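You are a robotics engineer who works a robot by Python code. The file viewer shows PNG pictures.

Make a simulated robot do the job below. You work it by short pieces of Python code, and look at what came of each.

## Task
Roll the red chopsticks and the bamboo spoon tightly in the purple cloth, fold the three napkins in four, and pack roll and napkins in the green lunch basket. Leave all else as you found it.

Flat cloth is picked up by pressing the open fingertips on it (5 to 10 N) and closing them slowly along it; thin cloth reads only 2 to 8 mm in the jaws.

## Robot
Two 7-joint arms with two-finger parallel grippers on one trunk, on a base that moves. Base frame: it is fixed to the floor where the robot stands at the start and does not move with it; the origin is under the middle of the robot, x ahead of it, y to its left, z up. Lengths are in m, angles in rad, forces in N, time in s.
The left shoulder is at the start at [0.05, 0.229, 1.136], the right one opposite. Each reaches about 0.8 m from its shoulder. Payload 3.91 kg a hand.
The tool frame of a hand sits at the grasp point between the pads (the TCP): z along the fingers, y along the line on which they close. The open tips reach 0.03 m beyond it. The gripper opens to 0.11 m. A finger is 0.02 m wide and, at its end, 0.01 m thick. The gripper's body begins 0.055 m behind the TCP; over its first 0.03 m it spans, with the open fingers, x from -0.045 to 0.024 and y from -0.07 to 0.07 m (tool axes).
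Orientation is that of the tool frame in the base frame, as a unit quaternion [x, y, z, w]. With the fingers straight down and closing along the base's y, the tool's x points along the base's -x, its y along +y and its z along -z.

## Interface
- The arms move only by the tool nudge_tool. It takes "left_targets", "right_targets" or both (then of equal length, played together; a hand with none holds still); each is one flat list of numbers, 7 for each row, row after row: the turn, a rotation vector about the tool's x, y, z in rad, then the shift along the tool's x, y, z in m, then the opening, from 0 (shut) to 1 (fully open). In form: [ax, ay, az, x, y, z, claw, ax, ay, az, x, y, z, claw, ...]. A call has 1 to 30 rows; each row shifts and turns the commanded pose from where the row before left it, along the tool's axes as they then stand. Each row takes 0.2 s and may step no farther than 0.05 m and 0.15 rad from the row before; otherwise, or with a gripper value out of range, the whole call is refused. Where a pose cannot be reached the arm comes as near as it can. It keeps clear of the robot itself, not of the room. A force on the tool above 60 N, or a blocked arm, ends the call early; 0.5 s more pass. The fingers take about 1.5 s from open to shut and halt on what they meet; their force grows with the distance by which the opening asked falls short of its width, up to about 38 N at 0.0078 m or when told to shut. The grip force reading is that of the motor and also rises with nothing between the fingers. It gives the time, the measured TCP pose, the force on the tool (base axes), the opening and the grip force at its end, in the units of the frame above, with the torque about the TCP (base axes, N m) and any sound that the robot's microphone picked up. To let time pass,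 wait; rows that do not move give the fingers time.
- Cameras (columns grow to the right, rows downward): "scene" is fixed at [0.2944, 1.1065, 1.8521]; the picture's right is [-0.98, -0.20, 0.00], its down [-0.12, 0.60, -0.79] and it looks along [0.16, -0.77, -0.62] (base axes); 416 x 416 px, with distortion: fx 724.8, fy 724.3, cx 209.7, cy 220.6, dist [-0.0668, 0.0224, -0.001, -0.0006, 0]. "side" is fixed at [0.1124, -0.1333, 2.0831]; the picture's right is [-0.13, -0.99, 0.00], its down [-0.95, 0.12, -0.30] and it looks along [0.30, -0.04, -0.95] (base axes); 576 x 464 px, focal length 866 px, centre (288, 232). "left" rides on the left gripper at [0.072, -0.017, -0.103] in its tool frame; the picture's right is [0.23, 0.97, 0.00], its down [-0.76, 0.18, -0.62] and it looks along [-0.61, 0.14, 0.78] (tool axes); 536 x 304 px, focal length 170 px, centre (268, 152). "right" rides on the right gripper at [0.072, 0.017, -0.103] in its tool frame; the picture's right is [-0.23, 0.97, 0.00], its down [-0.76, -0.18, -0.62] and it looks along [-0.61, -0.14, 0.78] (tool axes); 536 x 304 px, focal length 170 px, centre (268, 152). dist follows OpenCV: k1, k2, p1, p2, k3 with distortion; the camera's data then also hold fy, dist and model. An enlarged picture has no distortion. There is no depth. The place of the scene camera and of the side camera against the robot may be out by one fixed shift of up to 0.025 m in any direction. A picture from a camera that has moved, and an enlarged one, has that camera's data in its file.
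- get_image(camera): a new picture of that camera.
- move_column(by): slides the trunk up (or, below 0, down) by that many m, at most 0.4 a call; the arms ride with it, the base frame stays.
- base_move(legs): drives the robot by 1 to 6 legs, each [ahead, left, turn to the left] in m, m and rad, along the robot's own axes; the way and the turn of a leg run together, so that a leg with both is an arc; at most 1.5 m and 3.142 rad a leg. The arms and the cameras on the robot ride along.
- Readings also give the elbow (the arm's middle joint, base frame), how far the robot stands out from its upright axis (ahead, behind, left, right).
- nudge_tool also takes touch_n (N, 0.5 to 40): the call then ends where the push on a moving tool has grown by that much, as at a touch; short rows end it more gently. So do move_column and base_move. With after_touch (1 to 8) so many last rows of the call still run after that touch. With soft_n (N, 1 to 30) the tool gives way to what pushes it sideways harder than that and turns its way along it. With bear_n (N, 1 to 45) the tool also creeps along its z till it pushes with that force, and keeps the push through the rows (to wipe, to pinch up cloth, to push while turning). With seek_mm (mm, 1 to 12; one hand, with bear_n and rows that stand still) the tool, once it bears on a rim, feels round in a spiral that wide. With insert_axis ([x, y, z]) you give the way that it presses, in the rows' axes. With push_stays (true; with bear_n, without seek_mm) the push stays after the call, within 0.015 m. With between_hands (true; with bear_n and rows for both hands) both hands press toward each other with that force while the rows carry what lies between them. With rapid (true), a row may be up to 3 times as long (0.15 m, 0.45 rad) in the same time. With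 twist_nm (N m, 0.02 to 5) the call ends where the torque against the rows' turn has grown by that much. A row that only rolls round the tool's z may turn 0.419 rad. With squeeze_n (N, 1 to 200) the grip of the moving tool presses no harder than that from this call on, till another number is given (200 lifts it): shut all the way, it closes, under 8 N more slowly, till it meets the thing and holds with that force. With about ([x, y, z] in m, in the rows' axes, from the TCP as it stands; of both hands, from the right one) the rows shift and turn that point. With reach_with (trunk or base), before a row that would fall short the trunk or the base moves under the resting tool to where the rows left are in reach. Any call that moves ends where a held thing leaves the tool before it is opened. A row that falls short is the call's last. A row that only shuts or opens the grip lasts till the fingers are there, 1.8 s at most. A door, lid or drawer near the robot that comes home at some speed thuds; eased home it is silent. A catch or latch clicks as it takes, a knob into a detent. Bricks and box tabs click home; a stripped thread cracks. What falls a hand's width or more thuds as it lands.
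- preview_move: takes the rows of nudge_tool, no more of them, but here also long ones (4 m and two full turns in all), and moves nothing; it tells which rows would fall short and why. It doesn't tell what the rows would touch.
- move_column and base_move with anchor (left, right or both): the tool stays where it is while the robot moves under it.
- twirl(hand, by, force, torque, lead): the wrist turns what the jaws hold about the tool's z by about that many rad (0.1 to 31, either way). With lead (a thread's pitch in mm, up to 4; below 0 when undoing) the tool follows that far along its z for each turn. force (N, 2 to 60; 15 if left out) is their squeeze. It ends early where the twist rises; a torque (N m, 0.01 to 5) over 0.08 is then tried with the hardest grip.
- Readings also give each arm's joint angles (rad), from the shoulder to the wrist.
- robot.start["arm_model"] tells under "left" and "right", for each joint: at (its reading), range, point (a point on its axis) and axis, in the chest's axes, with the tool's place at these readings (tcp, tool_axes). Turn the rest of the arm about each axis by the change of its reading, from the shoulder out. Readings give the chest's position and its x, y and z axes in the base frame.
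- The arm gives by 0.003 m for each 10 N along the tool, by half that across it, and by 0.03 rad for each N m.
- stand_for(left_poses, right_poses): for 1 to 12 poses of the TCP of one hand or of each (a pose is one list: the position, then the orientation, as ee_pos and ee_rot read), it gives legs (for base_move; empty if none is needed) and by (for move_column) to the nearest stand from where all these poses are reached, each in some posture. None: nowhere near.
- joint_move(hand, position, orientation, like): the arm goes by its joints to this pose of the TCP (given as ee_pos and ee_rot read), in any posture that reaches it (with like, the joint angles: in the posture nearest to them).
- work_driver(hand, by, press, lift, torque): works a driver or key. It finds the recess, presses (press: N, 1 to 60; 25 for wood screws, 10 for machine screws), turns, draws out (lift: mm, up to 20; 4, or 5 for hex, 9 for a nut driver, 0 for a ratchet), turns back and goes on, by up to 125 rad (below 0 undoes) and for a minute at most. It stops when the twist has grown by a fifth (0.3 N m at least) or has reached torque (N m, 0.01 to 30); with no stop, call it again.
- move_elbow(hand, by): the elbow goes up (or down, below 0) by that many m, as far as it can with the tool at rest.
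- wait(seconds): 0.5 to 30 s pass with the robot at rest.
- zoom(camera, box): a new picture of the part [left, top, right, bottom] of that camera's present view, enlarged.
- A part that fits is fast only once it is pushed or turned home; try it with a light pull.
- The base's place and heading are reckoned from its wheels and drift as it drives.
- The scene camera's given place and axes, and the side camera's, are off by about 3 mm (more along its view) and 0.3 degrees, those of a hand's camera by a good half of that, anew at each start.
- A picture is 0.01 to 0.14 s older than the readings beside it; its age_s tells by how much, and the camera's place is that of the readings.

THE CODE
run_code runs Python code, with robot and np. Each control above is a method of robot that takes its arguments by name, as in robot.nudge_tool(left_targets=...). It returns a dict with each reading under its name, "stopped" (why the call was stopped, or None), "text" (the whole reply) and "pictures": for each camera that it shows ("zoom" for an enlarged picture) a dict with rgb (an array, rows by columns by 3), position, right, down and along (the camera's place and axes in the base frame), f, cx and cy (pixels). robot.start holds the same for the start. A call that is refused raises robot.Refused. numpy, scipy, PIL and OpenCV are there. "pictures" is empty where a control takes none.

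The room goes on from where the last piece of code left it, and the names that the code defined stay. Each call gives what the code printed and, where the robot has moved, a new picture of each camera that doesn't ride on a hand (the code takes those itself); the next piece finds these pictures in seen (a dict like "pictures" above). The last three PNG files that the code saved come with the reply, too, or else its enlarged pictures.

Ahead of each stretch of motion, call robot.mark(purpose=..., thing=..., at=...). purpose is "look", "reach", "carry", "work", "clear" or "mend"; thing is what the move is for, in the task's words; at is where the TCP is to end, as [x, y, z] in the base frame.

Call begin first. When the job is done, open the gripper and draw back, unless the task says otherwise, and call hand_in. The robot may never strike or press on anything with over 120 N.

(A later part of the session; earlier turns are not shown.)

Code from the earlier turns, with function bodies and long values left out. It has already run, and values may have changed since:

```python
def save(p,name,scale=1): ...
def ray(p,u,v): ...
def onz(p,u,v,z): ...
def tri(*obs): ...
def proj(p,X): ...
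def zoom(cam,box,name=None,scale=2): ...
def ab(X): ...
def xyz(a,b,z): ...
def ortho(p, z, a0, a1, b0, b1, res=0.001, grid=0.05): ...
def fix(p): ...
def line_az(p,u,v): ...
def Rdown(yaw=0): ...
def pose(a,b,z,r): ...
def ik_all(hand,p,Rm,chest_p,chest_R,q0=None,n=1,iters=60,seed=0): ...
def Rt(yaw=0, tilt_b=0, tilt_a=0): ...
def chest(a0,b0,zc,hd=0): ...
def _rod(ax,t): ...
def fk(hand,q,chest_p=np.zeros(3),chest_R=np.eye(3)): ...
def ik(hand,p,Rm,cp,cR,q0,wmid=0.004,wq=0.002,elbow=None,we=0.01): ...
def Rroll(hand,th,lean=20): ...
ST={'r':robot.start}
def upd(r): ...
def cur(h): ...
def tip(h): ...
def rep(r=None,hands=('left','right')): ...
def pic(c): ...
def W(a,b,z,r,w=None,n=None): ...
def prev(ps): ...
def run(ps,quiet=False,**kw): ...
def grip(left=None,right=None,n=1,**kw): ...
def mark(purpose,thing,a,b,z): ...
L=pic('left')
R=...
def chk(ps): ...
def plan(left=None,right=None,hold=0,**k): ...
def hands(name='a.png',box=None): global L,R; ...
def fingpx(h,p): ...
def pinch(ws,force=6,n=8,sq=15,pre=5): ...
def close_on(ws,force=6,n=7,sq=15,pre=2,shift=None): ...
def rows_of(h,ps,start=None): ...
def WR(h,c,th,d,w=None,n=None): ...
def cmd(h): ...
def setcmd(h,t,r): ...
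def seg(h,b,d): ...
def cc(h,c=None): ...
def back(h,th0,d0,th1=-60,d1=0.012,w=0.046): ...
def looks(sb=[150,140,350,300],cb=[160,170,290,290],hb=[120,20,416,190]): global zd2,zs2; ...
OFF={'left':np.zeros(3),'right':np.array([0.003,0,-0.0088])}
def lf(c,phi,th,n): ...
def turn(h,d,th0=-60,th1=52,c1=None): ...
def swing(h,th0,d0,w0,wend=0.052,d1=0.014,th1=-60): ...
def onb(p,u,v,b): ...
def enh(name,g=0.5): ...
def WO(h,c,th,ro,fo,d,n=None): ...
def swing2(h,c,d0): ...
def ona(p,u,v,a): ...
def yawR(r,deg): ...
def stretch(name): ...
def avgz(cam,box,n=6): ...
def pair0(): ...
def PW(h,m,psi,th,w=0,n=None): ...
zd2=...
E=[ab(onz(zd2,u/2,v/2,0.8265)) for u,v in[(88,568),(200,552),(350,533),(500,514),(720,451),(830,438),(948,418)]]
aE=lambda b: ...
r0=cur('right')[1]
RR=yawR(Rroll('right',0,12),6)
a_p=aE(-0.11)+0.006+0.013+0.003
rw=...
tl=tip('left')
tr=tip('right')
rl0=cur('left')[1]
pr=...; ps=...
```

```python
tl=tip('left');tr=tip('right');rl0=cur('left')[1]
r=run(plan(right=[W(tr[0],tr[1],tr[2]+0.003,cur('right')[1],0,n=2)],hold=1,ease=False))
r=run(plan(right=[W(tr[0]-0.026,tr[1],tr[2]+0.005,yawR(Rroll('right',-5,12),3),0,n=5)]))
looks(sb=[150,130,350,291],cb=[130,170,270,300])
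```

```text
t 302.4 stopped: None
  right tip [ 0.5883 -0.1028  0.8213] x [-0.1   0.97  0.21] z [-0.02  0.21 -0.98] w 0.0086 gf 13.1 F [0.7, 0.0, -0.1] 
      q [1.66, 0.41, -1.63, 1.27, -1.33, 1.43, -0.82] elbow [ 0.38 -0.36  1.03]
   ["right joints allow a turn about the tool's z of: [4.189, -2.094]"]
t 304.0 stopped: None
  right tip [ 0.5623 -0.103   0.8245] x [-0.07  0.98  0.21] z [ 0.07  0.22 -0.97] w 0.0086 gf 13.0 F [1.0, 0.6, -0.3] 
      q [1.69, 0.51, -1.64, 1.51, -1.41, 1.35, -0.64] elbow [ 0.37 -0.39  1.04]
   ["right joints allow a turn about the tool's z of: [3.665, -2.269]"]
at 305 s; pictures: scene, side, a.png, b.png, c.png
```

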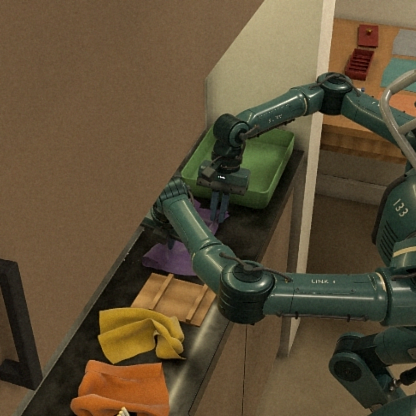

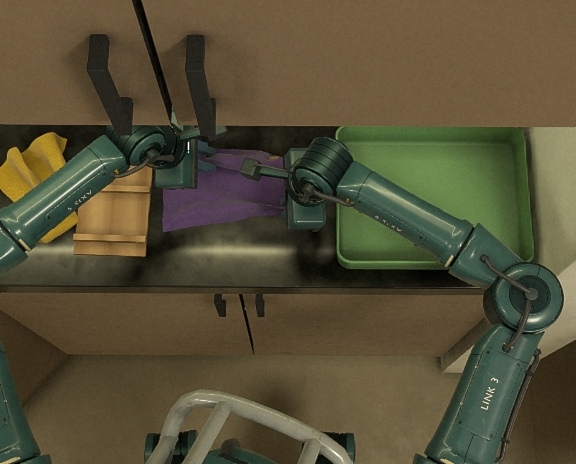

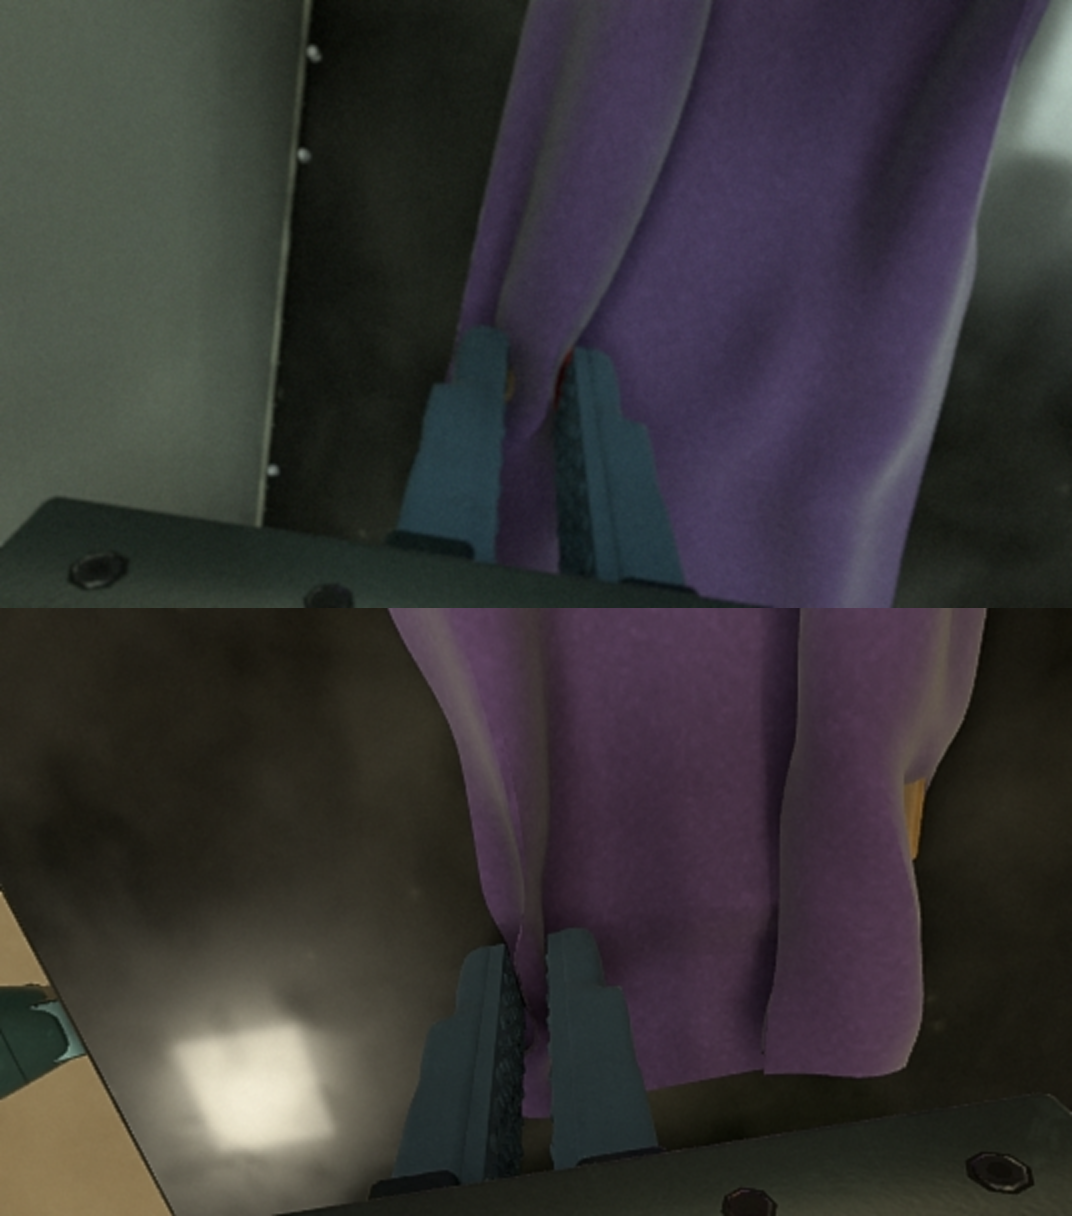

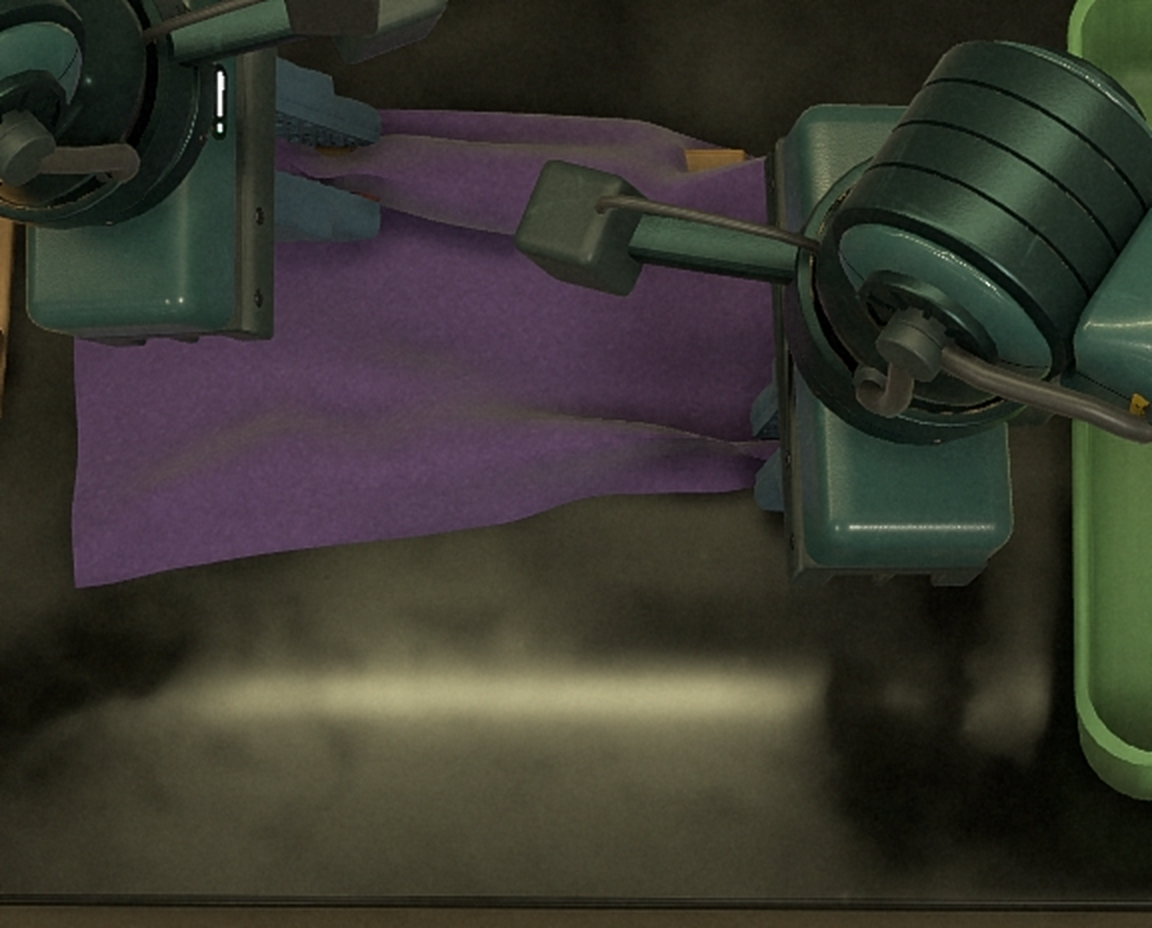

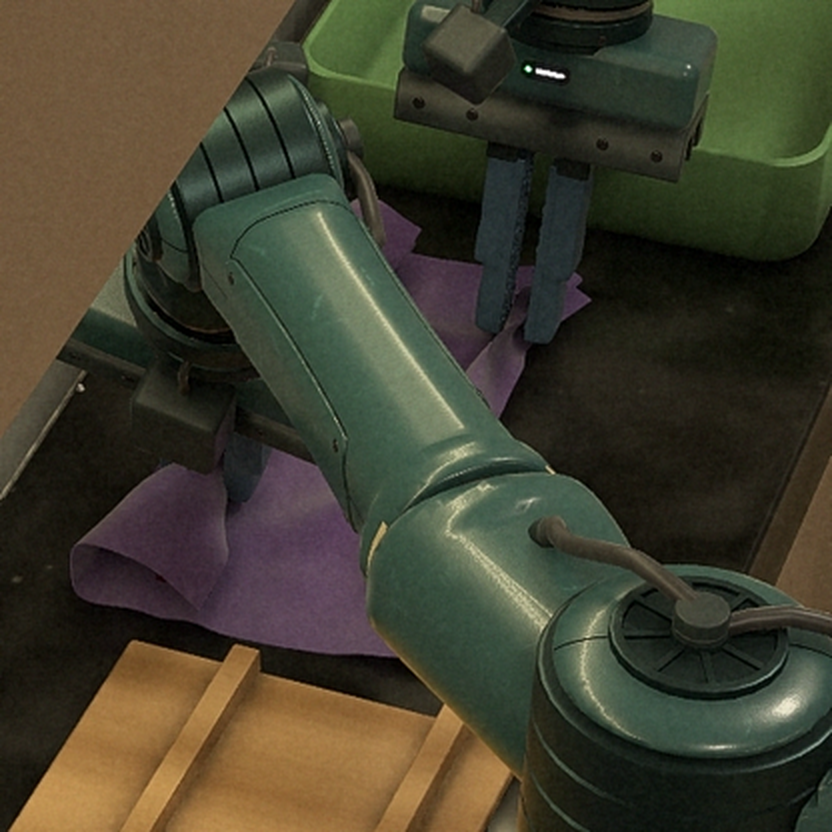

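```python
tl=tip('left');tr=tip('right')
mark('work','purple cloth: draw the bundle from the wall for the next turn',tl[0]-0.05,tl[1],0.835)
Rl_=yawR(Rroll('left',-8,22),0)
ps=plan(left=[W(tl[0]-0.05,tl[1],0.8355,Rl_,0,n=7)],right=[W(tr[0]-0.054,tr[1],tr[2],Rroll('right',-5,12),0,n=7)]);pr=prev(ps)
r=run(ps)
tl=tip('left')
mark('reach','free edge of the purple cloth',0.505,0.04,0.86)
ps=plan(left=[W(tl[0],tl[1],tl[2]+0.001,Rl_,0.028,n=3),W(tl[0]-0.008,tl[1]+0.008,0.866,Rroll('left',-6,20),0.03,n=4),W(0.51,0.04,0.86,Rroll('left',0,14),0.026,n=5)])
r=run(ps)
looks(sb=[150,150,350,311],cb=[150,180,280,300])
```

```text
preview [9, 9] every row is in reach
t 306.7 stopped: None
  left tip [0.5856 0.0162 0.8354] x [-0.06 -0.93  0.37] z [ 0.13 -0.37 -0.92] w 0.0141 gf 13.3 F [-0.4, -0.4, 0.3] 
      q [1.67, 0.5, -1.62, 1.46, -1.36, 1.19, -0.67] elbow [0.37 0.33 1.03]
  right tip [ 0.5083 -0.1035  0.8244] x [-0.02  0.98  0.2 ] z [ 0.09  0.2  -0.98] w 0.0086 gf 13.4 F [1.1, 0.2, -0.9] 
      q [1.71, 0.6, -1.65, 1.78, -1.46, 1.33, -0.4] elbow [ 0.35 -0.42  1.04]
   ["left joints allow a turn about the tool's z of: [2.269, -4.189]", "right joints allow a turn about the tool's z of: [3.84, -2.618]"]
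t 310.0 stopped: None
  left tip [0.5099 0.0398 0.8596] x [ 0.   -0.97  0.24] z [ 0.   -0.24 -0.97] w 0.0279 gf 0.0 F [-0.3, -0.1, 0.0] 
      q [1.77, 0.57, -1.63, 1.67, -1.29, 1.39, -0.48] elbow [0.35 0.35 1.06]
   ["left joints allow a turn about the tool's z of: [2.443, -4.014]"]
at 311 s; pictures: scene, side, a.png, b.png, c.png
```

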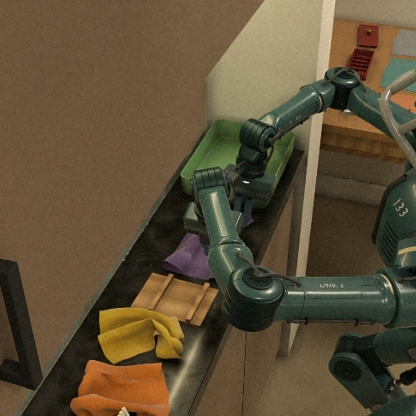

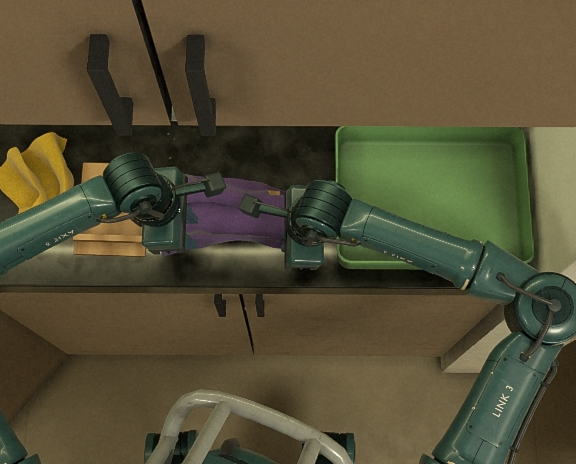

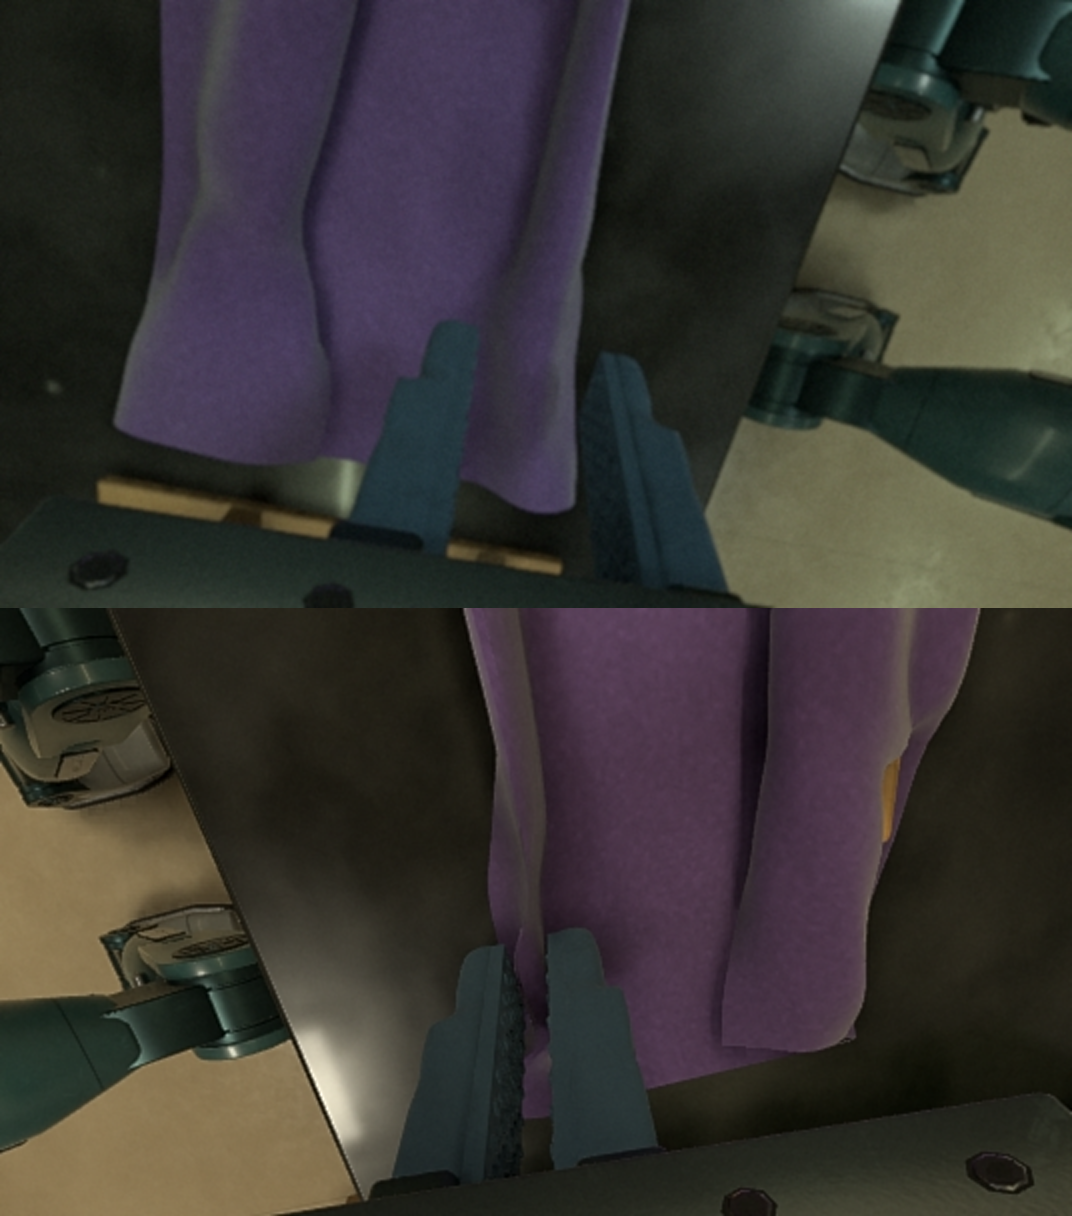

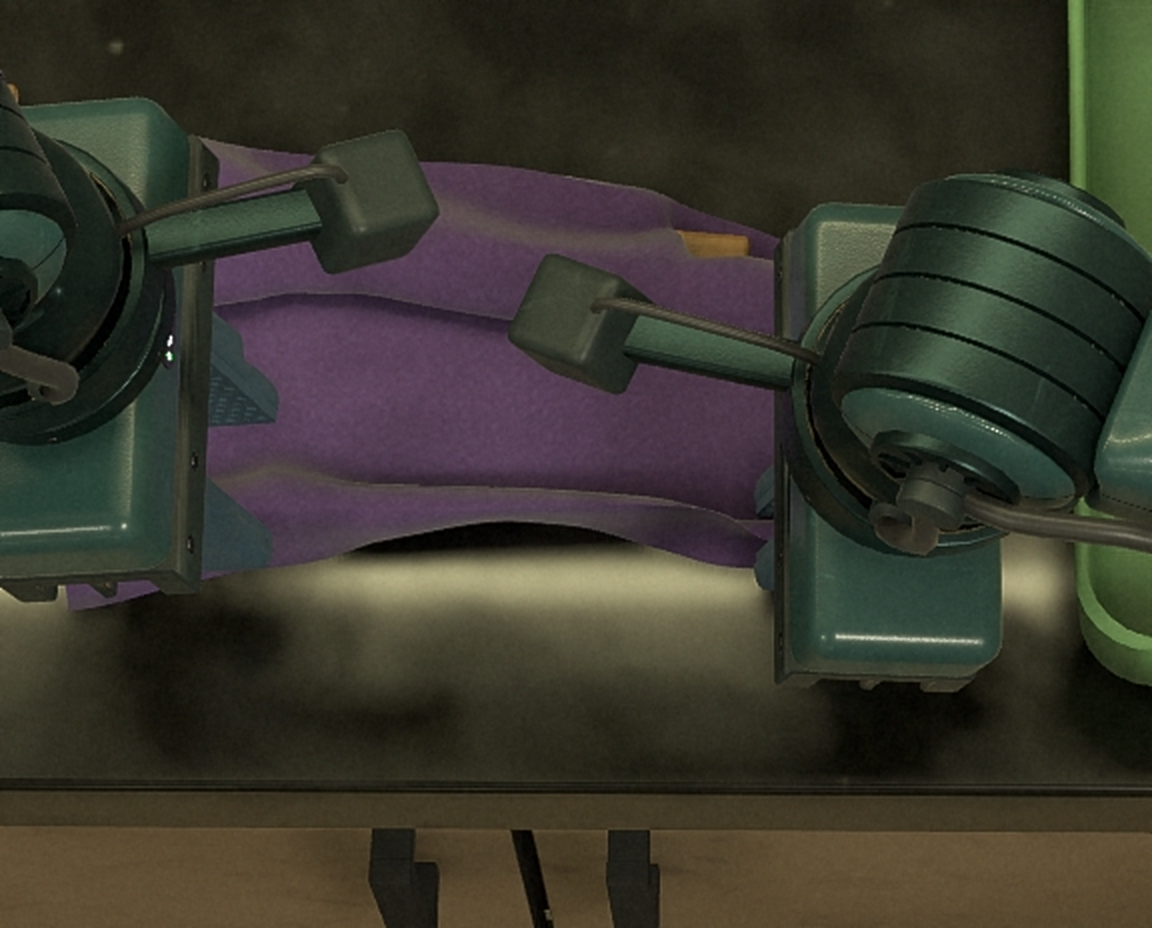

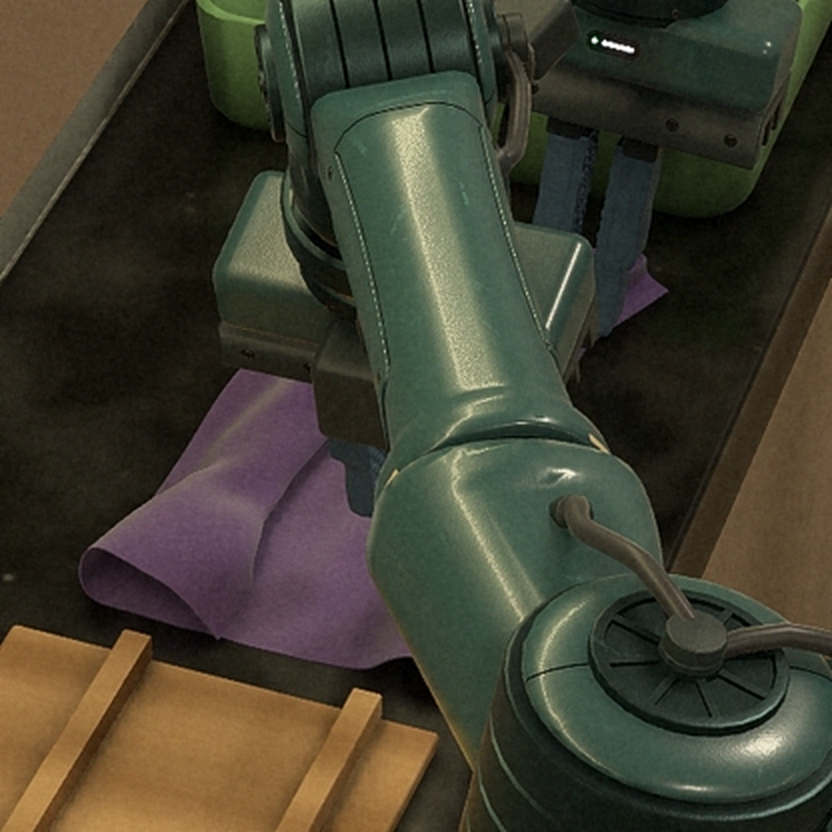

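```python
for l,s_ in[((582,270),(310,560)),((305,215),(330,293)),((158,270),(235,147))]:
    print(np.round(ab(onz(L,l[0]/2,l[1]/2,0.828)),3),np.round(ab(onz(zd2,s_[0]/2,s_[1]/2,0.828)),3))
for uv in[(575,505),(578,400),(582,270),(600,170),(625,5),(480,480),(485,330),(530,200),(580,5),(322,455),(328,365),(305,215),(355,5),(115,425),(155,280),(162,5)]:
    print(uv,np.round(ab(onz(L,uv[0]/2,uv[1]/2,0.828)),3),np.round(ab(onz(L,uv[0]/2,uv[1]/2,0.842)),3))
print('side')
for uv in[(72,608),(230,575),(340,552),(500,522),(640,545),(745,567),(275,468),(500,485),(680,503),(210,138),(430,162),(650,188),(775,235),(220,303),(330,293),(505,317),(712,243)]:
    print(uv,np.round(ab(onz(zd2,uv[0]/2,uv[1]/2,0.828)),3),np.round(ab(onz(zd2,uv[0]/2,uv[1]/2,0.842)),3))
print('R');
for uv in[(722,1045),(765,770),(770,612),(855,1038),(870,920),(935,730),(975,620)]:
    print(uv,np.round(ab(onz(R,uv[0]/2,(uv[1]-608)/2,0.826)),3))
```

```text
[0.5   0.017 0.828] [0.497 0.024 0.828]
[0.576 0.02  0.828] [0.572 0.021 0.828]
[0.614 0.042 0.828] [0.614 0.048 0.828]
(575, 505) [0.483 0.09  0.828] [0.487 0.084 0.842]
(578, 400) [0.492 0.055 0.828] [0.494 0.051 0.842]
(582, 270) [0.5   0.017 0.828] [0.502 0.016 0.842]
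(600, 170) [ 0.502 -0.008  0.828] [ 0.504 -0.008  0.842]
(625, 5) [ 0.506 -0.044  0.828] [ 0.507 -0.041  0.842]
(480, 480) [0.516 0.088 0.828] [0.517 0.081 0.842]
(485, 330) [0.524 0.04  0.828] [0.524 0.037 0.842]
(530, 200) [0.519 0.003 0.828] [0.519 0.003 0.842]
(580, 5) [ 0.516 -0.042  0.828] [ 0.517 -0.038  0.842]
(322, 455) [0.566 0.089 0.828] [0.563 0.082 0.842]
(328, 365) [0.567 0.059 0.828] [0.564 0.055 0.842]
(305, 215) [0.576 0.02  0.828] [0.573 0.018 0.842]
(355, 5) [ 0.568 -0.029  0.828] [ 0.565 -0.027  0.842]
(115, 425) [0.628 0.091 0.828] [0.62  0.084 0.842]
(155, 280) [0.615 0.045 0.828] [0.608 0.042 0.842]
(162, 5) [ 0.612 -0.019  0.828] [ 0.605 -0.017  0.842]
side
(72, 608) [0.484 0.087 0.828] [0.48  0.085 0.842]
(230, 575) [0.493 0.045 0.828] [0.489 0.044 0.842]
(340, 552) [0.499 0.017 0.828] [0.495 0.015 0.842]
(500, 522) [ 0.508 -0.026  0.828] [ 0.503 -0.026  0.842]
(640, 545) [ 0.501 -0.063  0.828] [ 0.497 -0.063  0.842]
(745, 567) [ 0.495 -0.09   0.828] [ 0.491 -0.09   0.842]
(275, 468) [0.523 0.034 0.828] [0.518 0.033 0.842]
(500, 485) [ 0.518 -0.025  0.828] [ 0.514 -0.026  0.842]
(680, 503) [ 0.513 -0.073  0.828] [ 0.509 -0.073  0.842]
(210, 138) [0.616 0.055 0.828] [0.611 0.053 0.842]
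(430, 162) [ 0.609 -0.005  0.828] [ 0.604 -0.006  0.842]
(650, 188) [ 0.602 -0.064  0.828] [ 0.597 -0.065  0.842]
(775, 235) [ 0.588 -0.098  0.828] [ 0.583 -0.098  0.842]
(220, 303) [0.569 0.051 0.828] [0.564 0.049 0.842]
(330, 293) [0.572 0.021 0.828] [0.567 0.02  0.842]
(505, 317) [ 0.565 -0.026  0.828] [ 0.56  -0.027  0.842]
(712, 243) [ 0.586 -0.081  0.828] [ 0.581 -0.081  0.842]
R
(722, 1045) [ 0.551 -0.131  0.826]
(765, 770) [ 0.566 -0.069  0.826]
(770, 612) [ 0.569 -0.041  0.826]
(855, 1038) [ 0.586 -0.138  0.826]
(870, 920) [ 0.589 -0.107  0.826]
(935, 730) [ 0.602 -0.069  0.826]
(975, 620) [ 0.609 -0.051  0.826]
at 311 s; pictures: none, as the robot has not moved
```

```python
RL=yawR(Rroll('left',0,12),6)
r=run(plan(left=[W(0.509,0.04,0.832,RL,0.024,n=5)]),quiet=True)
r=close_on({'left':0.024},force=5,n=7,sq=15,pre=2)
looks(sb=[150,150,350,311],cb=[150,180,280,300])
```

```text
t 321.2 stopped: None
  left tip [0.5093 0.0384 0.8286] x [ 0.1  -0.97  0.21] z [ 0.03 -0.21 -0.98] w 0.0079 gf 12.6 F [-0.7, 0.1, 6.3] 
      q [1.75, 0.55, -1.69, 1.7, -1.36, 1.33, -0.35] elbow [0.36 0.35 1.05]
   ["left joints allow a turn about the tool's z of: [2.618, -3.84]"]
at 321 s; pictures: scene, side, a.png, b.png, c.png
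```

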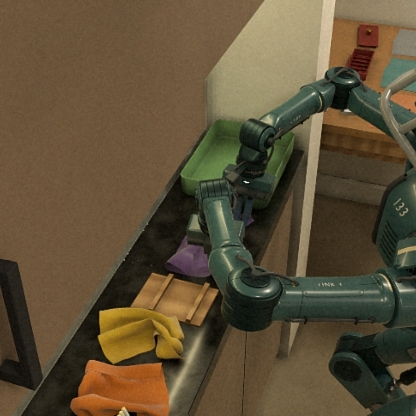

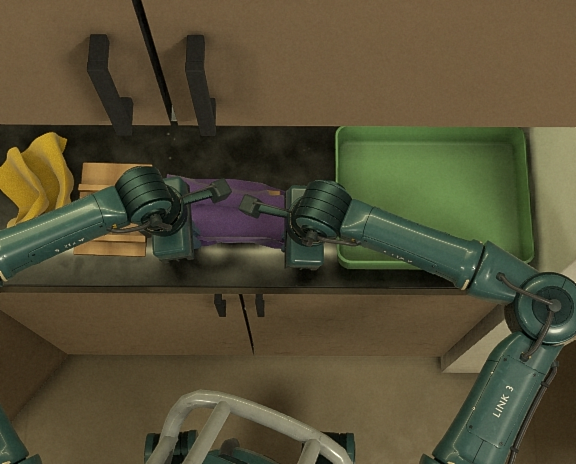

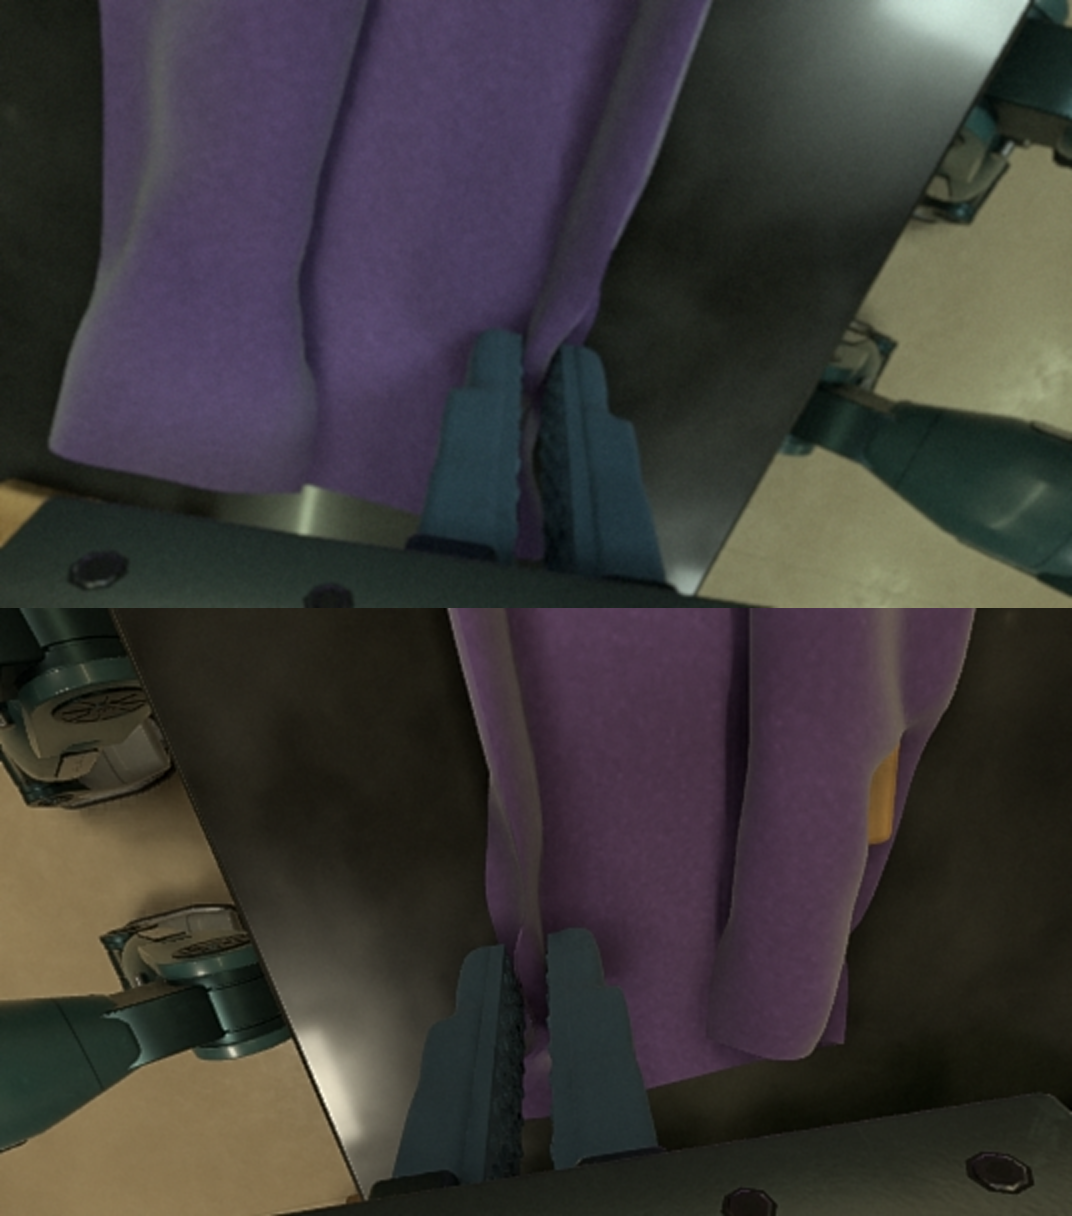

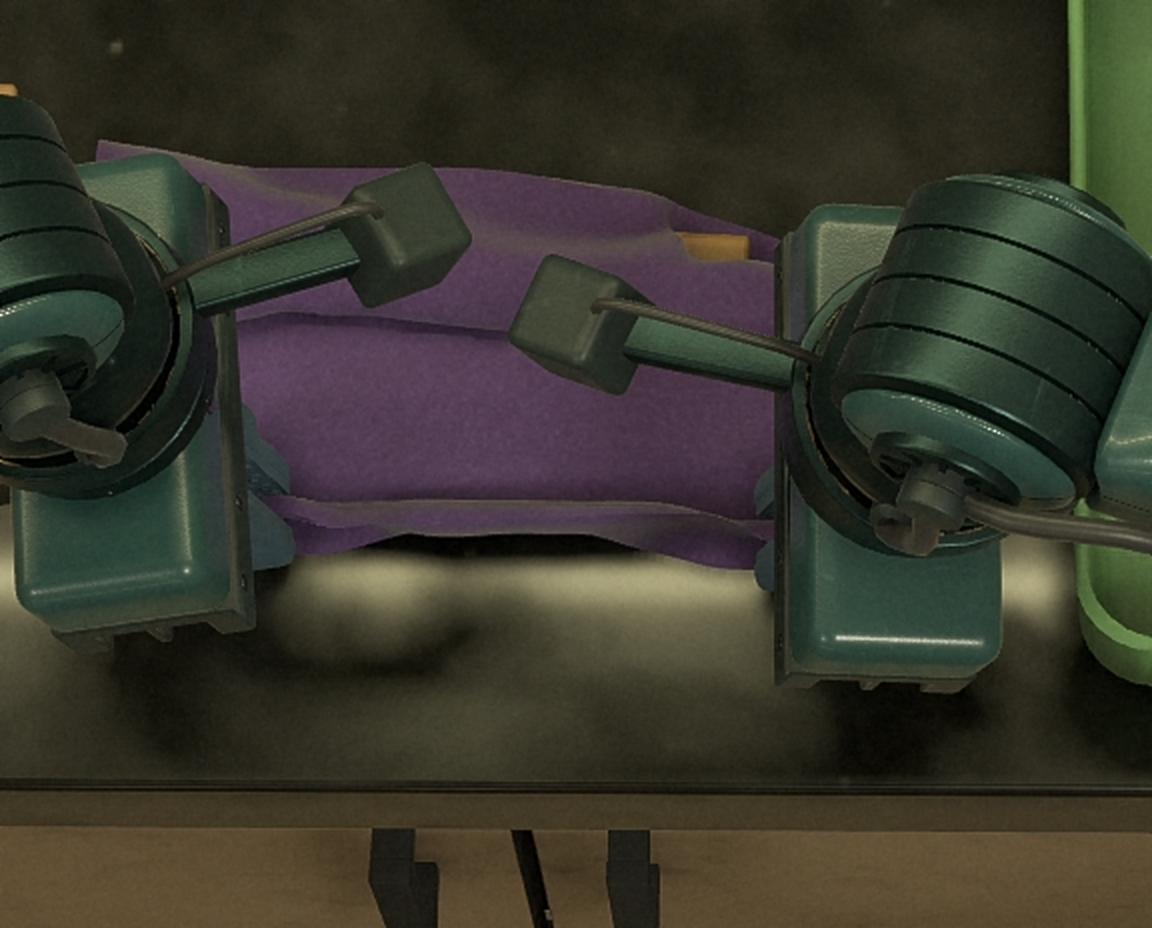

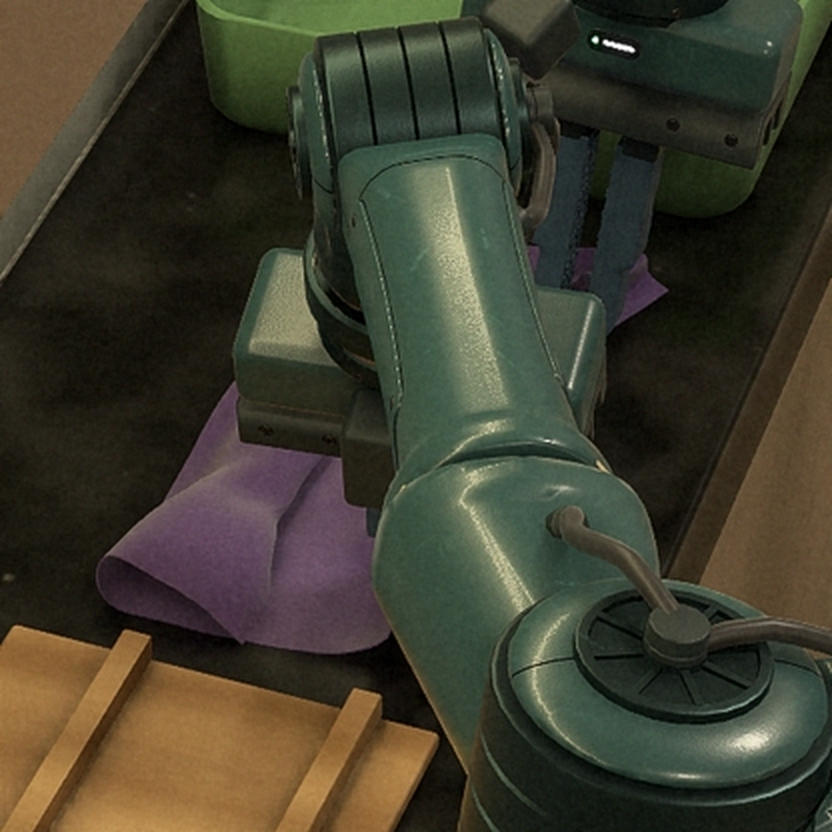

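```python
mark('work','purple cloth: wrap the free part over the bundle',0.592,0.038,0.855)
def fw(h,b,lean,pts):return [W(a+OFF[h][0],b,z+OFF[h][2],Rroll(h,th,lean),0,n=n) for a,z,th,n in pts]
lw=fw('left',0.038,12,[(0.514,0.843,2,2),(0.533,0.866,6,3),(0.562,0.876,10,3),(0.585,0.868,10,3),(0.592,0.856,8,2)])
rw=fw('right',-0.104,12,[(0.511,0.845,-2,2),(0.531,0.866,4,3),(0.560,0.877,10,3),(0.586,0.866,10,3),(0.594,0.851,8,2)])
ps=plan(left=lw,right=rw);pr=prev(ps)
if 'every row is in reach' in pr['text']:
    r=run(ps);looks(sb=[150,130,350,291],cb=[140,180,270,300])
```

```text
preview [15, 15] every row is in reach
t 324.6 stopped: None
  left tip [0.592  0.0387 0.8547] x [ 0.03 -0.98  0.21] z [-0.15 -0.21 -0.97] w 0.0077 gf 12.4 F [-0.5, 0.2, 0.6] 
      q [1.71, 0.29, -1.63, 1.02, -1.19, 1.6, -0.82] elbow [0.39 0.27 1.05]
  right tip [ 0.597  -0.1033  0.8414] x [0.02 0.98 0.2 ] z [-0.13  0.21 -0.97] w 0.0086 gf 13.1 F [0.2, 0.3, -0.6] 
      q [1.67, 0.31, -1.6, 1.03, -1.24, 1.58, -0.82] elbow [ 0.39 -0.33  1.04]
   ["left joints allow a turn about the tool's z of: [2.094, -4.014]", "right joints allow a turn about the tool's z of: [4.189, -2.094]"]
at 325 s; pictures: scene, side, a.png, b.png, c.png
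```

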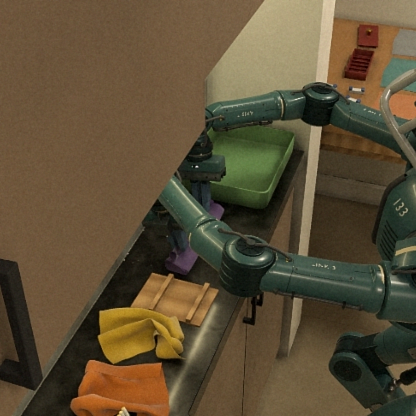

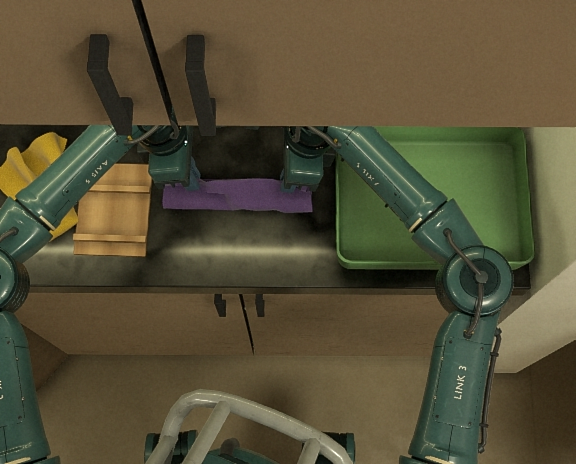

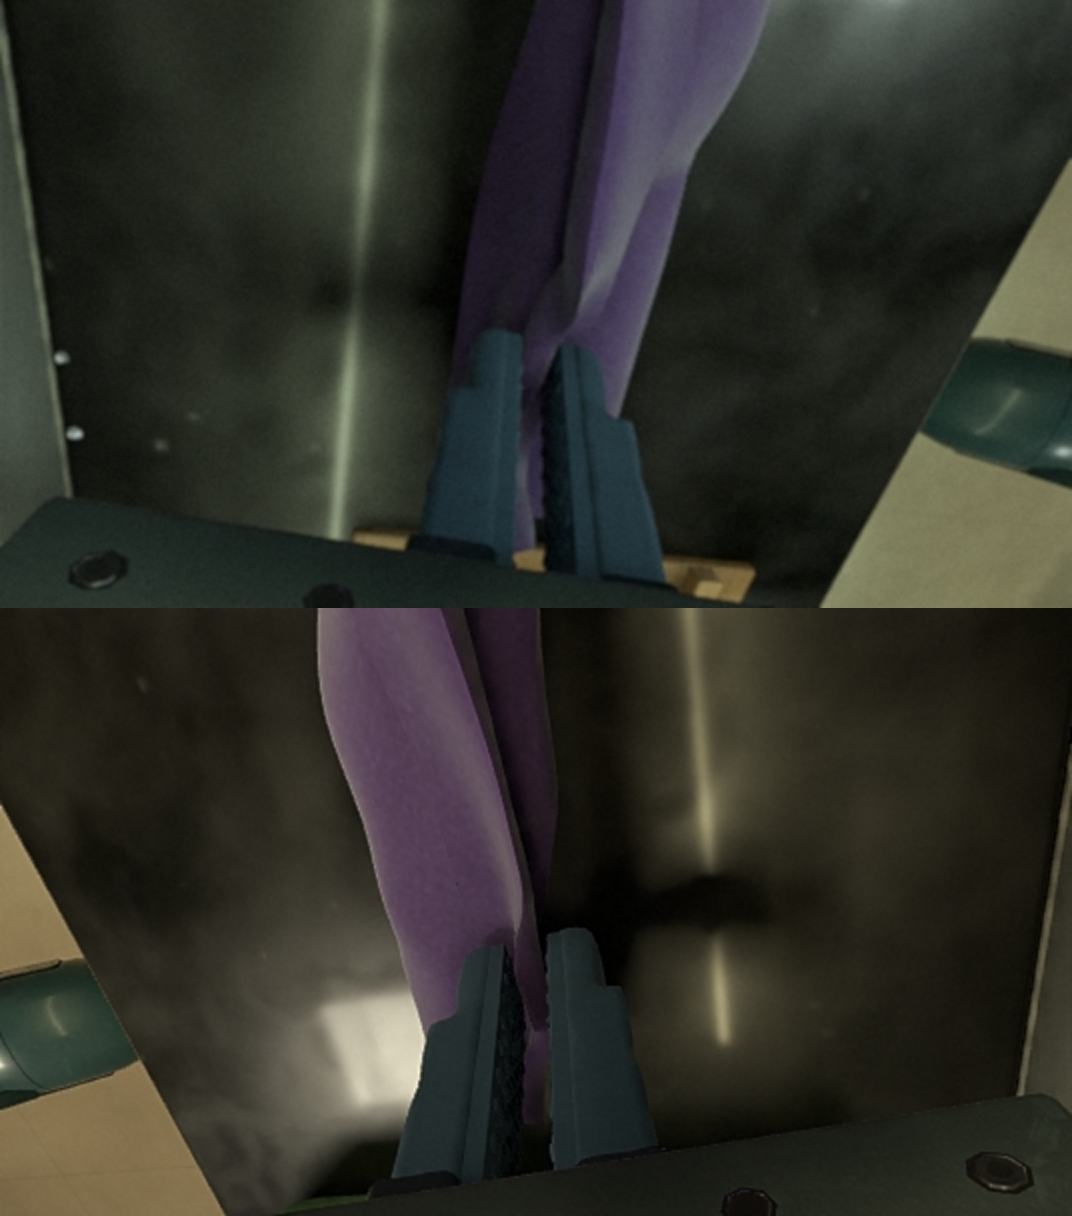

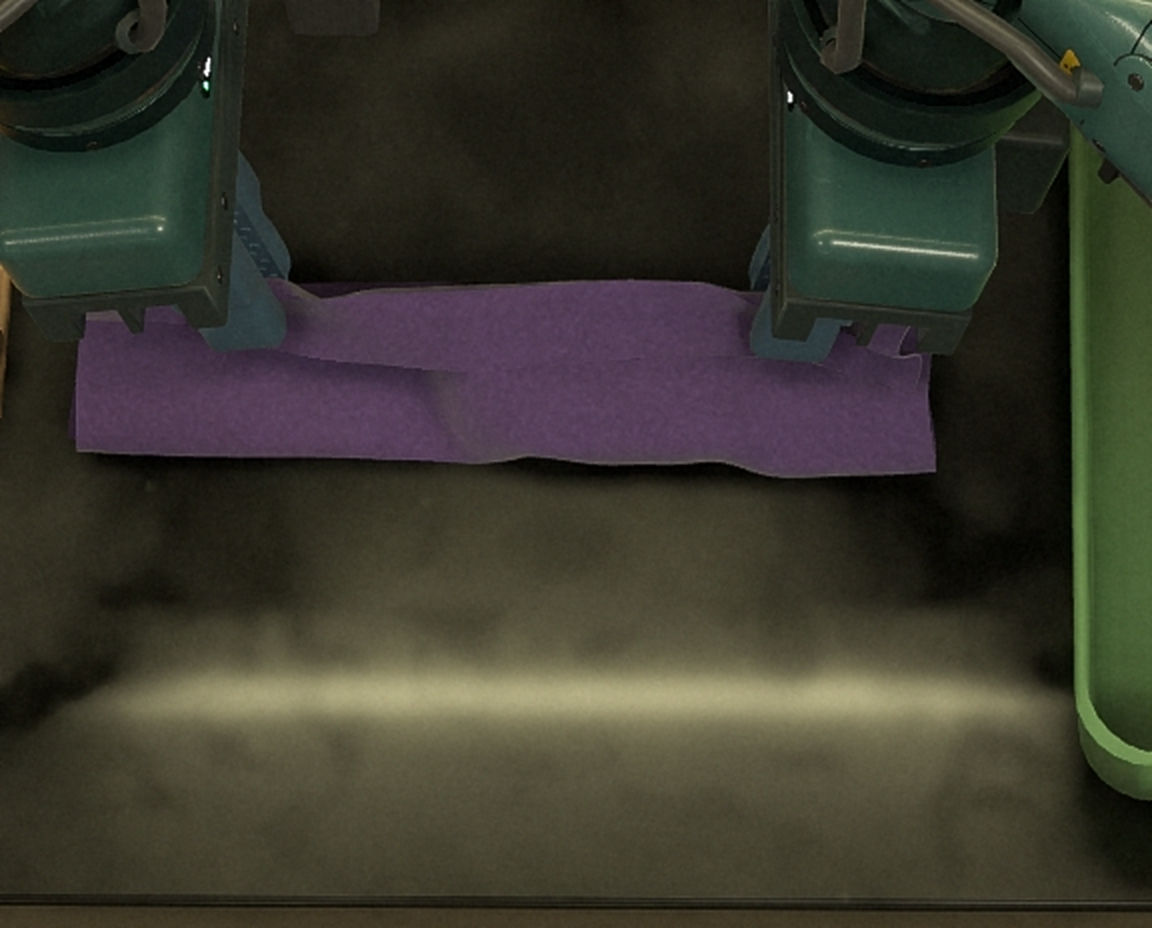

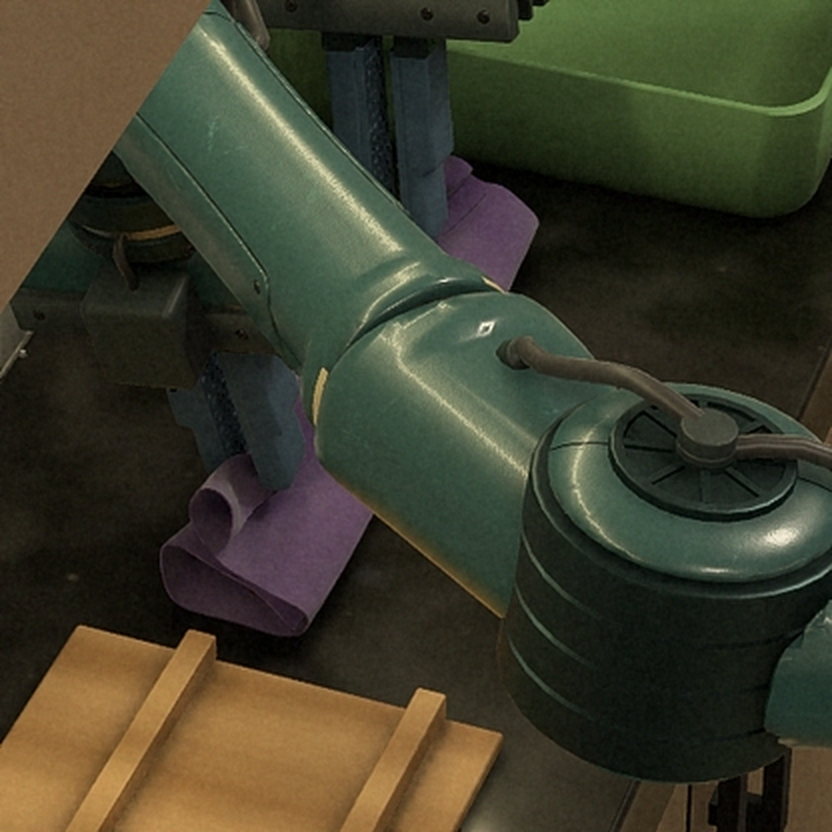

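```python
lw=fw('left',0.038,12,[(0.596,0.854,5,3),(0.598,0.876,-3,4)]);rw=fw('right',-0.104,12,[(0.598,0.850,5,3),(0.598,0.874,-3,4)])
for w_ in(lw,rw):w_[0]['w']=0.034;w_[1]['w']=0.04
r=run(plan(left=lw,right=rw));looks(sb=[150,130,350,291],cb=[140,180,270,300])
```

```text
t 326.9 stopped: None
  left tip [0.5978 0.0373 0.8761] x [-0.01 -0.98  0.21] z [ 0.05 -0.21 -0.98] w 0.0381 gf 0.1 F [-0.6, -0.5, -0.3] 
      q [1.77, 0.38, -1.63, 1.25, -1.3, 1.45, -0.71] elbow [0.38 0.3  1.06]
  right tip [ 0.6016 -0.1044  0.8659] x [-0.01  0.98  0.21] z [ 0.05  0.21 -0.98] w 0.0396 gf 0.2 F [0.3, 0.2, -0.4] 
      q [1.75, 0.4, -1.62, 1.24, -1.32, 1.46, -0.73] elbow [ 0.38 -0.36  1.06]
   ["left joints allow a turn about the tool's z of: [2.269, -3.84]", "right joints allow a turn about the tool's z of: [3.84, -2.269]"]
at 327 s; pictures: scene, side, a.png, b.png, c.png
```

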